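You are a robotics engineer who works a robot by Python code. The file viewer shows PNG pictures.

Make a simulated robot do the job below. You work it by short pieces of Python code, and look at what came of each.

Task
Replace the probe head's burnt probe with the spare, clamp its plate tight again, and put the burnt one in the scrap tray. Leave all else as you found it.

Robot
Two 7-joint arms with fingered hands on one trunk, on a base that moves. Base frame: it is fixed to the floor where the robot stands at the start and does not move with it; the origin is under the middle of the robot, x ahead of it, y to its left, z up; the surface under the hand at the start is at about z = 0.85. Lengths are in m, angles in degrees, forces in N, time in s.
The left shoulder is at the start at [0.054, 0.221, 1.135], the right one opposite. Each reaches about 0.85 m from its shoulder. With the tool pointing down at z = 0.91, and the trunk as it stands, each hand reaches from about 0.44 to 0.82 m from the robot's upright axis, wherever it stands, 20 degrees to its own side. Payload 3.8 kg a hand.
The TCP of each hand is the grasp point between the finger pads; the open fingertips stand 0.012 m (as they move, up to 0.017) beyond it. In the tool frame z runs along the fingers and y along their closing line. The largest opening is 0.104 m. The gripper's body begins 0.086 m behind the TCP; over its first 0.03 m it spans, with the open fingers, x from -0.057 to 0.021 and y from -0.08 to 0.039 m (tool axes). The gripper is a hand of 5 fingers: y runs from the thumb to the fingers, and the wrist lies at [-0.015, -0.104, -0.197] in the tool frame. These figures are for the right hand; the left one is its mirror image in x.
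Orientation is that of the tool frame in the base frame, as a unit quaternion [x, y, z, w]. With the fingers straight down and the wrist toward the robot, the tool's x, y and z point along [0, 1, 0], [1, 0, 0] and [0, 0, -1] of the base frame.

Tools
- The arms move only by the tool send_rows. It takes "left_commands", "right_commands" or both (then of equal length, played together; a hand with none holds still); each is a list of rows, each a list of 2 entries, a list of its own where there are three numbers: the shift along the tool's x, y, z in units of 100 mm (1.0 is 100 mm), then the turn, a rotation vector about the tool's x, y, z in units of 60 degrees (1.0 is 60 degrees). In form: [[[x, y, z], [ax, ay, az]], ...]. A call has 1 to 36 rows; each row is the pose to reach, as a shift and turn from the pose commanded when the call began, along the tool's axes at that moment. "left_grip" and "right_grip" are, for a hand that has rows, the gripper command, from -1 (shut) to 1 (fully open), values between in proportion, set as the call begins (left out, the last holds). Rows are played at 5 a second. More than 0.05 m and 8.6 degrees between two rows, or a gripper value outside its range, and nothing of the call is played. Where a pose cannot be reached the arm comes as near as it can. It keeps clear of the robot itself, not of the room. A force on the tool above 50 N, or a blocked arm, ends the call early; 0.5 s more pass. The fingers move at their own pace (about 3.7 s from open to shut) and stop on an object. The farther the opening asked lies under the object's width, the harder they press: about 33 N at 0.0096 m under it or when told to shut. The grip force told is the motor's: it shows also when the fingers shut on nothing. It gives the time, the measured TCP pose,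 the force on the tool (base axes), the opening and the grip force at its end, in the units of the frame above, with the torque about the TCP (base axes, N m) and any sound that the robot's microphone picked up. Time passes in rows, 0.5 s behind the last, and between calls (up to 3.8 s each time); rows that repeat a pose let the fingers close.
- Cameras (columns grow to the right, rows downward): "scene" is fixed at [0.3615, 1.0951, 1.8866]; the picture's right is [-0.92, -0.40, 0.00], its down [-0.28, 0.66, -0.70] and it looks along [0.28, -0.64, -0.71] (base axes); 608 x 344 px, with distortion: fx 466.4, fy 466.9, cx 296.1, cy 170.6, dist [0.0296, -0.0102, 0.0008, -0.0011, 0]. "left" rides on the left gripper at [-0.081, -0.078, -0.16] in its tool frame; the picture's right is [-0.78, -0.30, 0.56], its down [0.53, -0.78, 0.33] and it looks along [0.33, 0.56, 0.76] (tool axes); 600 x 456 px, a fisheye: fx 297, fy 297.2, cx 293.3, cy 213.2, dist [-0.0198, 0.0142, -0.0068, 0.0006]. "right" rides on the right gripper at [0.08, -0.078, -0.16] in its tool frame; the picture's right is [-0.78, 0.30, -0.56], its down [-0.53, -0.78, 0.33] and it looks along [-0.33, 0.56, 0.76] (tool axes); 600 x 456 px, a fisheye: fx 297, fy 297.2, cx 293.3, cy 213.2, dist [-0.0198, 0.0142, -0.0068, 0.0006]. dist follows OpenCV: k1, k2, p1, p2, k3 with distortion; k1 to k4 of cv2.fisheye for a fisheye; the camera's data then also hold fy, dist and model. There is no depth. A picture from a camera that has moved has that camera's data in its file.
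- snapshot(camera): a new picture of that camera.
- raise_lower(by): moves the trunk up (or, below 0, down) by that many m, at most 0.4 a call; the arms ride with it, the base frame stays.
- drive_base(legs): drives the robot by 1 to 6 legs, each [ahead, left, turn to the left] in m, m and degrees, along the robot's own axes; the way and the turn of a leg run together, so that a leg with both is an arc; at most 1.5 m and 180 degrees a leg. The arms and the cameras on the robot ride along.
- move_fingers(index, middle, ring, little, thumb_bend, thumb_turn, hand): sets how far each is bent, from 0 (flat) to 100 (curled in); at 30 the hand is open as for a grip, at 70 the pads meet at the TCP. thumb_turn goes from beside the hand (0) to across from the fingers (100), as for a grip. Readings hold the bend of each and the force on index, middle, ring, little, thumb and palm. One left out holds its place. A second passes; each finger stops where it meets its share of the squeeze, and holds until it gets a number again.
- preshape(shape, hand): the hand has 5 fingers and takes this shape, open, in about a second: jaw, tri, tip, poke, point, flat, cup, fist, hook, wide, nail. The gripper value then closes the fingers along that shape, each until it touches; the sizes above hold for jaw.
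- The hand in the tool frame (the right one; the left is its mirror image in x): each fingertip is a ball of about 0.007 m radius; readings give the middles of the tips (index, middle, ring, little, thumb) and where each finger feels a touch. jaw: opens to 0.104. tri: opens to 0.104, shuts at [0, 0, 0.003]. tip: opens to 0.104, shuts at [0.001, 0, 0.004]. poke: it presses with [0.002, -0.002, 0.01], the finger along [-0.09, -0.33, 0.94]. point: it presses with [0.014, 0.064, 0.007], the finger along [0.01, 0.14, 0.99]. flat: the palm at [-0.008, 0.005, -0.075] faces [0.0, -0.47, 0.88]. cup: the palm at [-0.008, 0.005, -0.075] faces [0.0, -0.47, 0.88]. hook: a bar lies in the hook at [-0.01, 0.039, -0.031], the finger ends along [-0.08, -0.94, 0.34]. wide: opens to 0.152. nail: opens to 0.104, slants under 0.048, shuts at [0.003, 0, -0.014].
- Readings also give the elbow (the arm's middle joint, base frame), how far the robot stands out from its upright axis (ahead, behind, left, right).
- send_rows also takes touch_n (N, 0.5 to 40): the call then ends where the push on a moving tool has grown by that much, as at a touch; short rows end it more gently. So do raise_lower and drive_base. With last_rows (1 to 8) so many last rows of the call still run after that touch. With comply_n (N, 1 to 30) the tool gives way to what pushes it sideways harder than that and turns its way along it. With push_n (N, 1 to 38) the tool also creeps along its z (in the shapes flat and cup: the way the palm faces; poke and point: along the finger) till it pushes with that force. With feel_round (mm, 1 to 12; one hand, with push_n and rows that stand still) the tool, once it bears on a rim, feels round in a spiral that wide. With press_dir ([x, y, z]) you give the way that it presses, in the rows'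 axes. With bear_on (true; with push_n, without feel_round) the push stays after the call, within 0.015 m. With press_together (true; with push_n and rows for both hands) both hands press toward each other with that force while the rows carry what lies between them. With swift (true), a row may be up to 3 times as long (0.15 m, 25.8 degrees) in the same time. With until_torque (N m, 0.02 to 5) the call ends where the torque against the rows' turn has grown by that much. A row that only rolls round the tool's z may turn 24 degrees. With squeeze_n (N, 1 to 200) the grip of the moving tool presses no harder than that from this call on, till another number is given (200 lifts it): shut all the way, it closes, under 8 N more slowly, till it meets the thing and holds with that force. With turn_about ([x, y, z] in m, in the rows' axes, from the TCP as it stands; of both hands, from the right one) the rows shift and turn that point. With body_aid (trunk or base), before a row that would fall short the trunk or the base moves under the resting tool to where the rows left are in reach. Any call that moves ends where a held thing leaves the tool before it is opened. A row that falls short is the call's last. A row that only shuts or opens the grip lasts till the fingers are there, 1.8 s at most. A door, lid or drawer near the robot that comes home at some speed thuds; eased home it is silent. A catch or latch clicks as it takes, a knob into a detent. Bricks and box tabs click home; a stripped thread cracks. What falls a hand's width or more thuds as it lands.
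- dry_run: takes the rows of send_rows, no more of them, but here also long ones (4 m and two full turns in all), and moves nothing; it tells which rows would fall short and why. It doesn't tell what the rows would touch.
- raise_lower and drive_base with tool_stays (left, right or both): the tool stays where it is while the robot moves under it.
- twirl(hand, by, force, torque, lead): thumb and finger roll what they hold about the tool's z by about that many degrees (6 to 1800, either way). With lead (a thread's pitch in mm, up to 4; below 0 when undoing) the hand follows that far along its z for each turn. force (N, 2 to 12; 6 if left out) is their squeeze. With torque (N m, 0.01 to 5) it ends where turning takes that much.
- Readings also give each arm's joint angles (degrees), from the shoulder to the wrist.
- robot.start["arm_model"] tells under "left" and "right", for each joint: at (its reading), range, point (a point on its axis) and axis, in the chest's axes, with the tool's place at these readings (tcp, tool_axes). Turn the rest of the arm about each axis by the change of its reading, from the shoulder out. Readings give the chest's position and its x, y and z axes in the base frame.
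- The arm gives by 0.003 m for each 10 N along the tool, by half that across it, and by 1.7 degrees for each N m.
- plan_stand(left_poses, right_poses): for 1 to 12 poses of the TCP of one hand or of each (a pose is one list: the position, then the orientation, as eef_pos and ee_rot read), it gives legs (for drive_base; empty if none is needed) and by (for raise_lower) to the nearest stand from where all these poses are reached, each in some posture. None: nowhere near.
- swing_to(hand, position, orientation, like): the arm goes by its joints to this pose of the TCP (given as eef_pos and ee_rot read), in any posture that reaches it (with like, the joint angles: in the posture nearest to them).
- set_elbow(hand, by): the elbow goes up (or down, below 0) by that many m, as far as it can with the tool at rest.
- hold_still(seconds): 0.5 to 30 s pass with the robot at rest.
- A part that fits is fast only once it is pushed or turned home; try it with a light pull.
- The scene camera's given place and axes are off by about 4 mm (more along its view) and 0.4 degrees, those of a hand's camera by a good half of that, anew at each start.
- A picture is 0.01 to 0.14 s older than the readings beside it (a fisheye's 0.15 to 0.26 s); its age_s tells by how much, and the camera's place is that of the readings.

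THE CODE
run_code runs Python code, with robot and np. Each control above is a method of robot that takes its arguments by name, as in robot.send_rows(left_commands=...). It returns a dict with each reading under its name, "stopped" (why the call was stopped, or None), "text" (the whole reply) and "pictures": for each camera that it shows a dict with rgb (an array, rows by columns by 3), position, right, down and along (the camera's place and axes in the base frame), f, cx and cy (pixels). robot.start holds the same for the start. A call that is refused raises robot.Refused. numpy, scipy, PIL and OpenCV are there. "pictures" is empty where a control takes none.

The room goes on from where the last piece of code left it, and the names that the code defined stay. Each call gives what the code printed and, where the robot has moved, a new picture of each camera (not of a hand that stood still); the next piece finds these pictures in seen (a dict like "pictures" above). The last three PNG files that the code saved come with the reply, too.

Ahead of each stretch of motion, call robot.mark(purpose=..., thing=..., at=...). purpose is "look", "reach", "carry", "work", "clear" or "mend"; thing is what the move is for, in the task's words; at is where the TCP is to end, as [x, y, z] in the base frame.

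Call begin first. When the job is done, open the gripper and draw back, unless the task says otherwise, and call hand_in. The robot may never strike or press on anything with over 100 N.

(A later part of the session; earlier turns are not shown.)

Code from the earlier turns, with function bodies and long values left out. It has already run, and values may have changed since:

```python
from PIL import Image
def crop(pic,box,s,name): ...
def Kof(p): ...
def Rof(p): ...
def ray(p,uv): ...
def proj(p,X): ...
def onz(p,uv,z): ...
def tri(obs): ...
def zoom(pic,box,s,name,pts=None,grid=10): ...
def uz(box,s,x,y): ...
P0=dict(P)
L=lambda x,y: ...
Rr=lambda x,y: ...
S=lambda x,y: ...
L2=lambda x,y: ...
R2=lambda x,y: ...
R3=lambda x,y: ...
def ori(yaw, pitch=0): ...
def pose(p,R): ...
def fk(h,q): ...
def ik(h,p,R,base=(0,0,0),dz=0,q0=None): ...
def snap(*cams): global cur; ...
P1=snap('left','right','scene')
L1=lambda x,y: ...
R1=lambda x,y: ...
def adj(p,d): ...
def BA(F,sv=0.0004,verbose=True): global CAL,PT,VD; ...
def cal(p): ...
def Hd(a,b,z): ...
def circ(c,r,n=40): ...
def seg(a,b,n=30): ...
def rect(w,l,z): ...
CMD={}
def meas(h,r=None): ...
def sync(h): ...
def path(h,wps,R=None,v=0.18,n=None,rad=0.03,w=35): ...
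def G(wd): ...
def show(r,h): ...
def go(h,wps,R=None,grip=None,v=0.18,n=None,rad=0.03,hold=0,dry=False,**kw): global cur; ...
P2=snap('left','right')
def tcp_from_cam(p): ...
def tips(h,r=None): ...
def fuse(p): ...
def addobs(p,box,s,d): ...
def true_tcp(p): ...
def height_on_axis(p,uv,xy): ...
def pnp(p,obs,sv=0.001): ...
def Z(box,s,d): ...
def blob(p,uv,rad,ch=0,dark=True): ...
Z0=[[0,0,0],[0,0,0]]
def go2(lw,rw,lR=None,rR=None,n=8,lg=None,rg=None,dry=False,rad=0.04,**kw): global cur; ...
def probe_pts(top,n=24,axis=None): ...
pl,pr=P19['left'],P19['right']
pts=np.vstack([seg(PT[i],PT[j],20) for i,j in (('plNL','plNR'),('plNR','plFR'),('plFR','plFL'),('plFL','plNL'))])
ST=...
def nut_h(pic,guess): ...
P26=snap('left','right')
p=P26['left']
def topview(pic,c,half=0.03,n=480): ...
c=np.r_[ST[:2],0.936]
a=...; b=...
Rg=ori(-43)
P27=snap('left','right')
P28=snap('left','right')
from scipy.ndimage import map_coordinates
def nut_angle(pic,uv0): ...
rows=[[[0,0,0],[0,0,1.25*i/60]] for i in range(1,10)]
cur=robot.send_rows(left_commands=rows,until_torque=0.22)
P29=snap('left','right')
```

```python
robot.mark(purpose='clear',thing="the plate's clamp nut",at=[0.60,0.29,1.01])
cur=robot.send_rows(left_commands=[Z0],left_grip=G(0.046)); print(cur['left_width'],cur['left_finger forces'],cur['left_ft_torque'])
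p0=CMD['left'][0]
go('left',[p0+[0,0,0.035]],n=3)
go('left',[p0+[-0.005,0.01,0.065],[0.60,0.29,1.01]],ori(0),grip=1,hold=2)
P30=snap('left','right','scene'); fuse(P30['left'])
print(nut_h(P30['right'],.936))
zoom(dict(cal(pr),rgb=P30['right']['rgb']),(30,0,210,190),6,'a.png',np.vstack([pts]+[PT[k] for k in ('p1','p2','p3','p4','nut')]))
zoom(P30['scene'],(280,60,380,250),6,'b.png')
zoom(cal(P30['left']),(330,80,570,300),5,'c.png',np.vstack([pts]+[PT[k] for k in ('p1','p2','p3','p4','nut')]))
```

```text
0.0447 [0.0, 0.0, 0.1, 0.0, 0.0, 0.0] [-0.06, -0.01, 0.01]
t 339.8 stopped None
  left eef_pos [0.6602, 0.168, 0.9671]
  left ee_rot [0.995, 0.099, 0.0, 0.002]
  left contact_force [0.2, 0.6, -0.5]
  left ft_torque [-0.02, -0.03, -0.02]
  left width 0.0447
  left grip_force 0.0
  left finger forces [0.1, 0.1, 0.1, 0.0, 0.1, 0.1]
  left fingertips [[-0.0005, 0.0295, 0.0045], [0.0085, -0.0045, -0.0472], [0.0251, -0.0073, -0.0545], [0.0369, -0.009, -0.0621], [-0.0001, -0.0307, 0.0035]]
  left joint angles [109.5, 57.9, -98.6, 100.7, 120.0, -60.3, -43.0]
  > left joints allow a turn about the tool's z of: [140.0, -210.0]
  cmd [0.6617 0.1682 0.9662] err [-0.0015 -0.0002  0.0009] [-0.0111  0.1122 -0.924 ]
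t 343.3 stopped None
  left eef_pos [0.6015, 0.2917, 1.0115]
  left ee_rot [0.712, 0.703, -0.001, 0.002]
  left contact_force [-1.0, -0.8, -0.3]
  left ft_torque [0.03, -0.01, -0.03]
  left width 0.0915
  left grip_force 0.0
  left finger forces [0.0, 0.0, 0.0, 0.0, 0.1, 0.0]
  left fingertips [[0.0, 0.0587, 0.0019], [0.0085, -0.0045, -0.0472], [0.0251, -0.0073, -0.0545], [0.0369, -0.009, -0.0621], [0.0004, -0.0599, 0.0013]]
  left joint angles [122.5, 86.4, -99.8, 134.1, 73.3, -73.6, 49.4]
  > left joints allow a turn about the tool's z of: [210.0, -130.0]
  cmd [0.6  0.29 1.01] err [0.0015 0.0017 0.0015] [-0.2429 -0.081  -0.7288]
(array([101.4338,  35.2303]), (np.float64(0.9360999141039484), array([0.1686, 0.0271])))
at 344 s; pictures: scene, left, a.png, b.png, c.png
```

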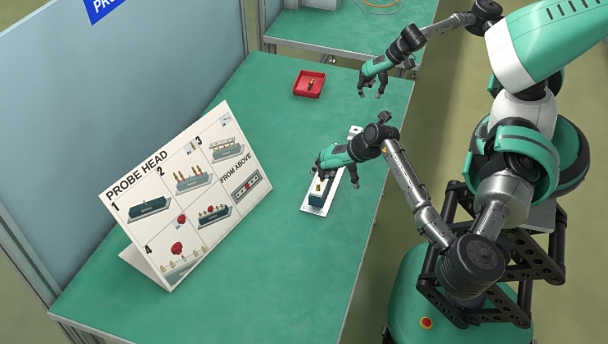

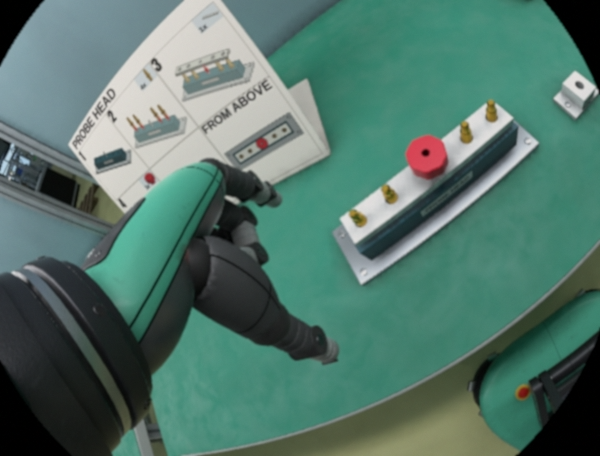

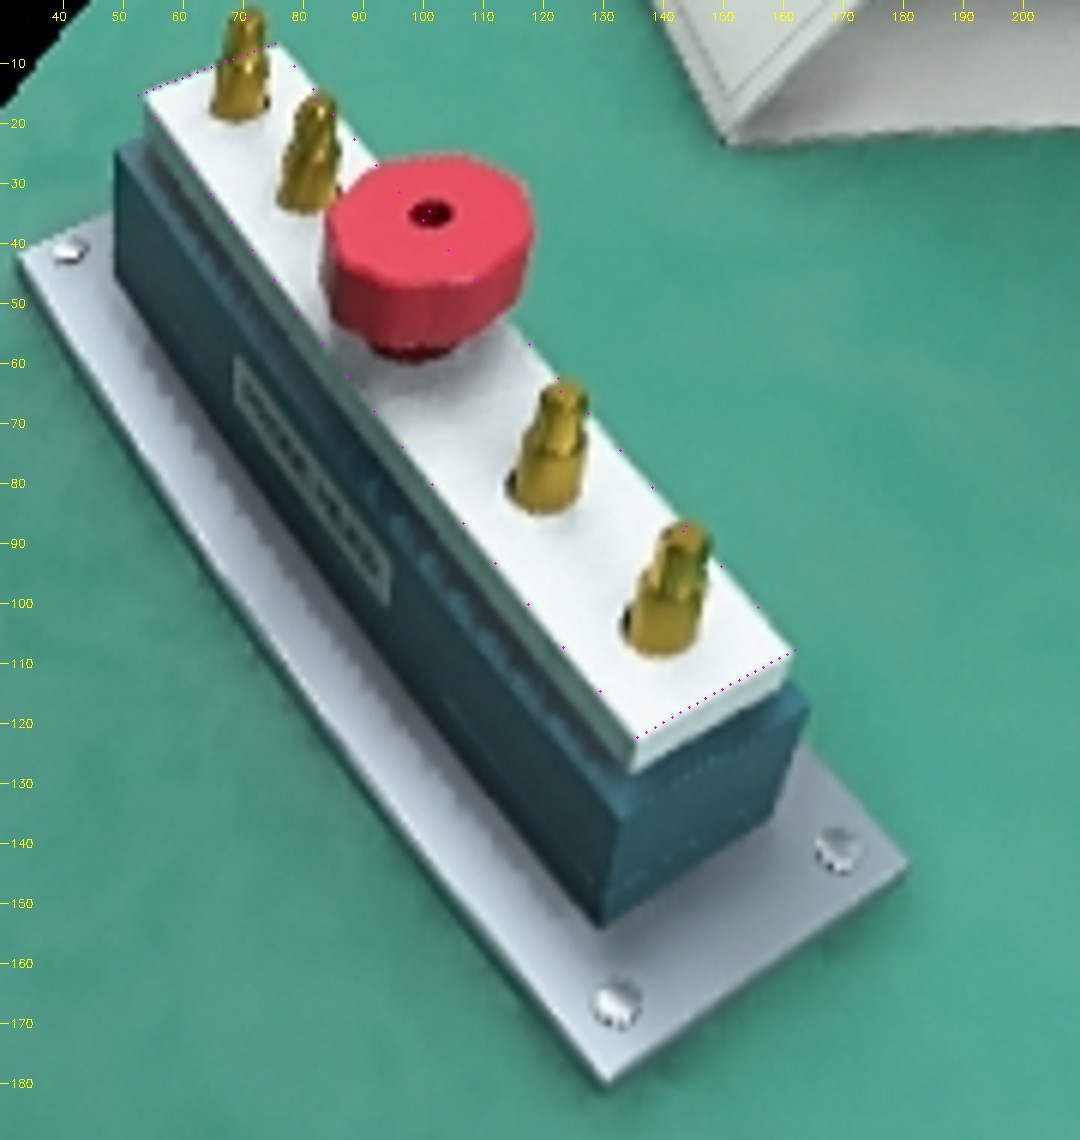

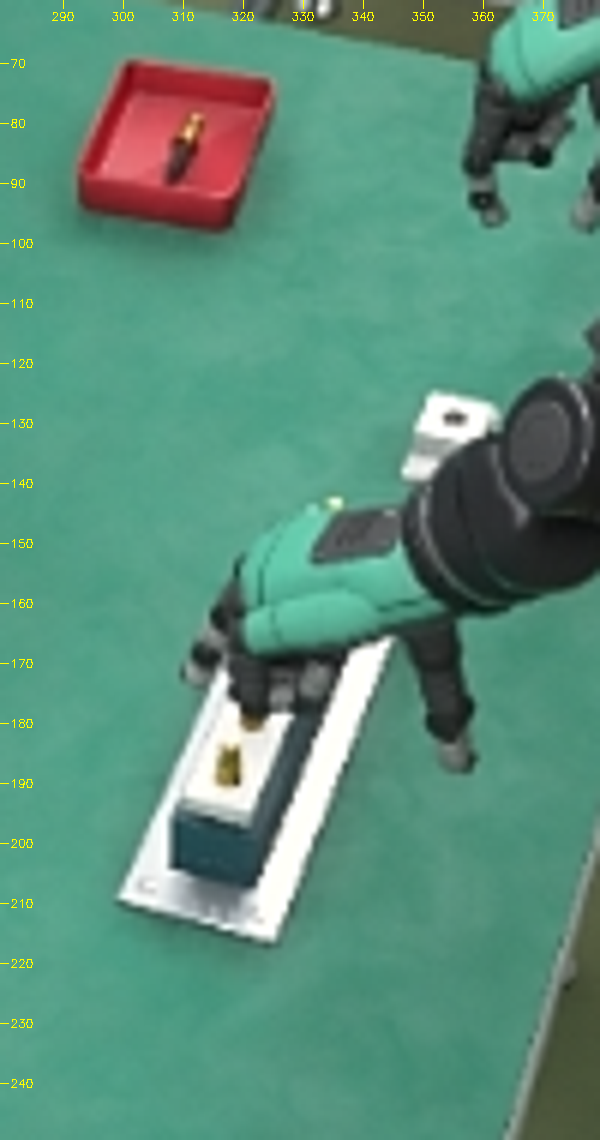

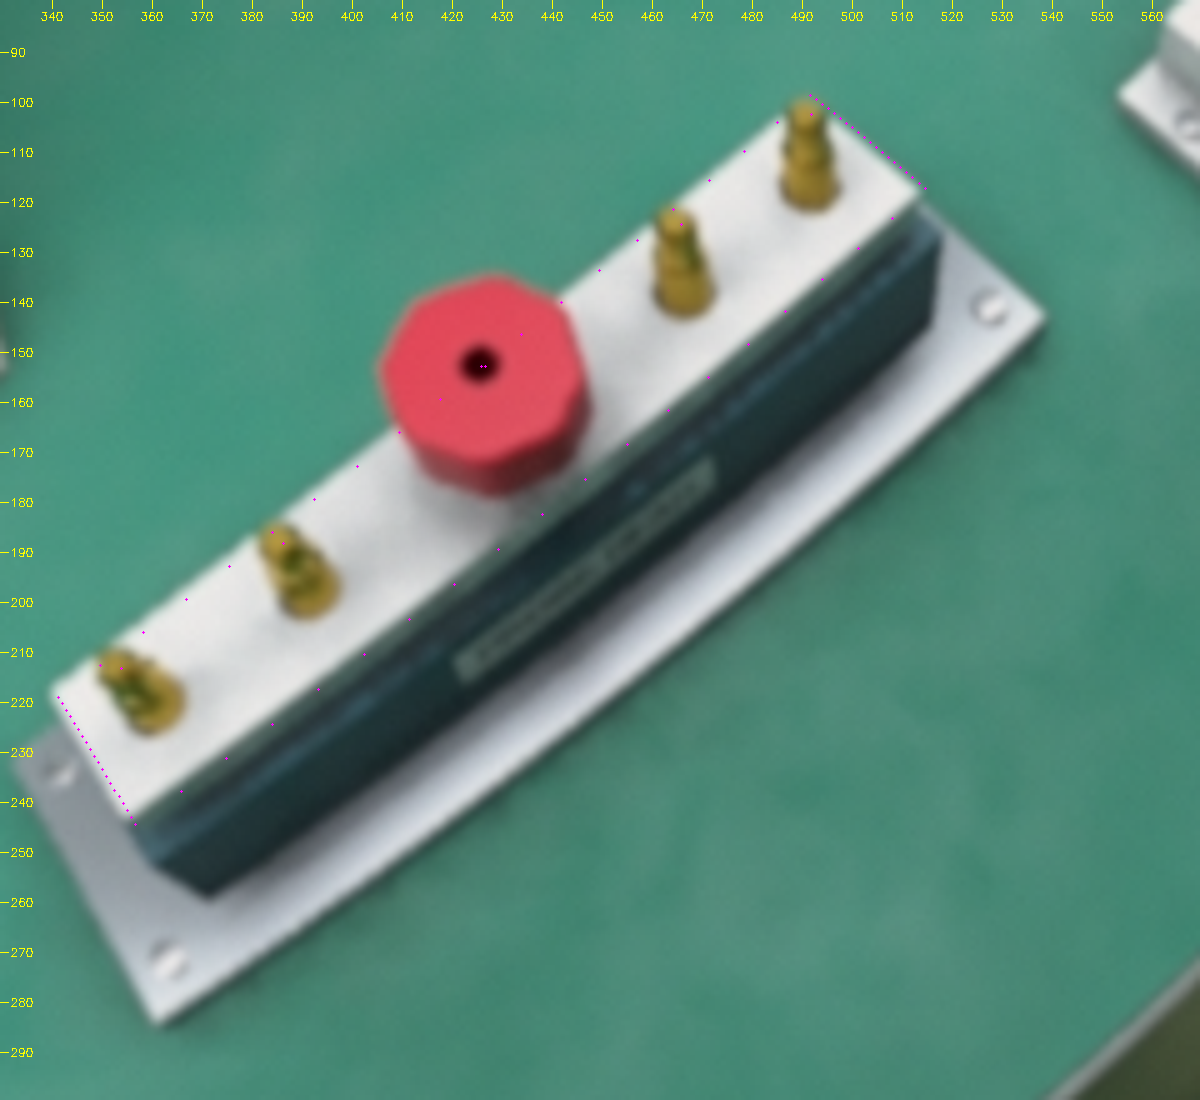

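```python
print('start',nut_angle(P0['left'],(391,121)),'end',nut_angle(P30['left'],(425,152)))
Image.fromarray(np.hstack([topview(cal(q['left']),c,n=400) for q in (P0,P30)])).save('a.png')
zoom(P28['left'],(185,25,265,110),8,'b.png')
```

```text
start (np.float64(1.8), np.float64(0.26)) end (np.float64(4.2), np.float64(0.27))
at 344 s; pictures: a.png, b.png
```

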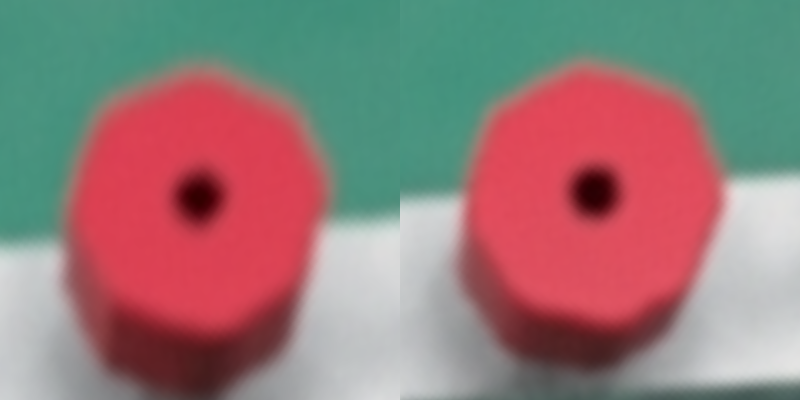

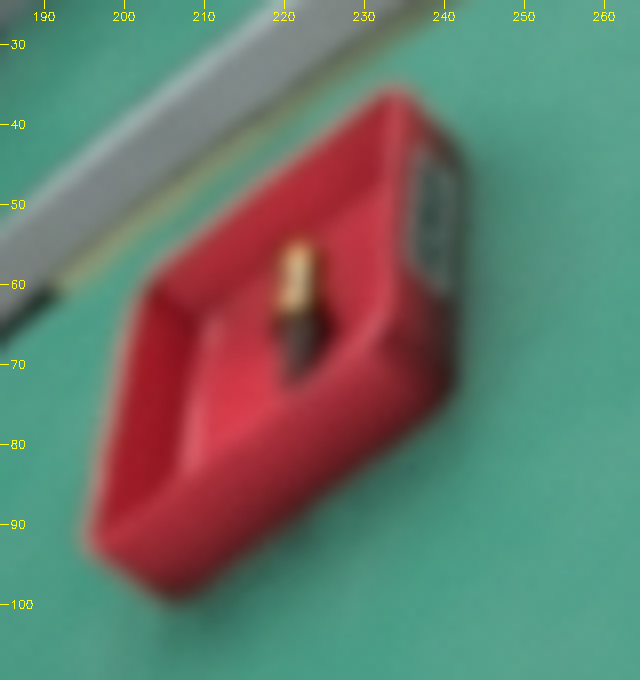

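Request:
hand_in()

```text
Handed in.
```

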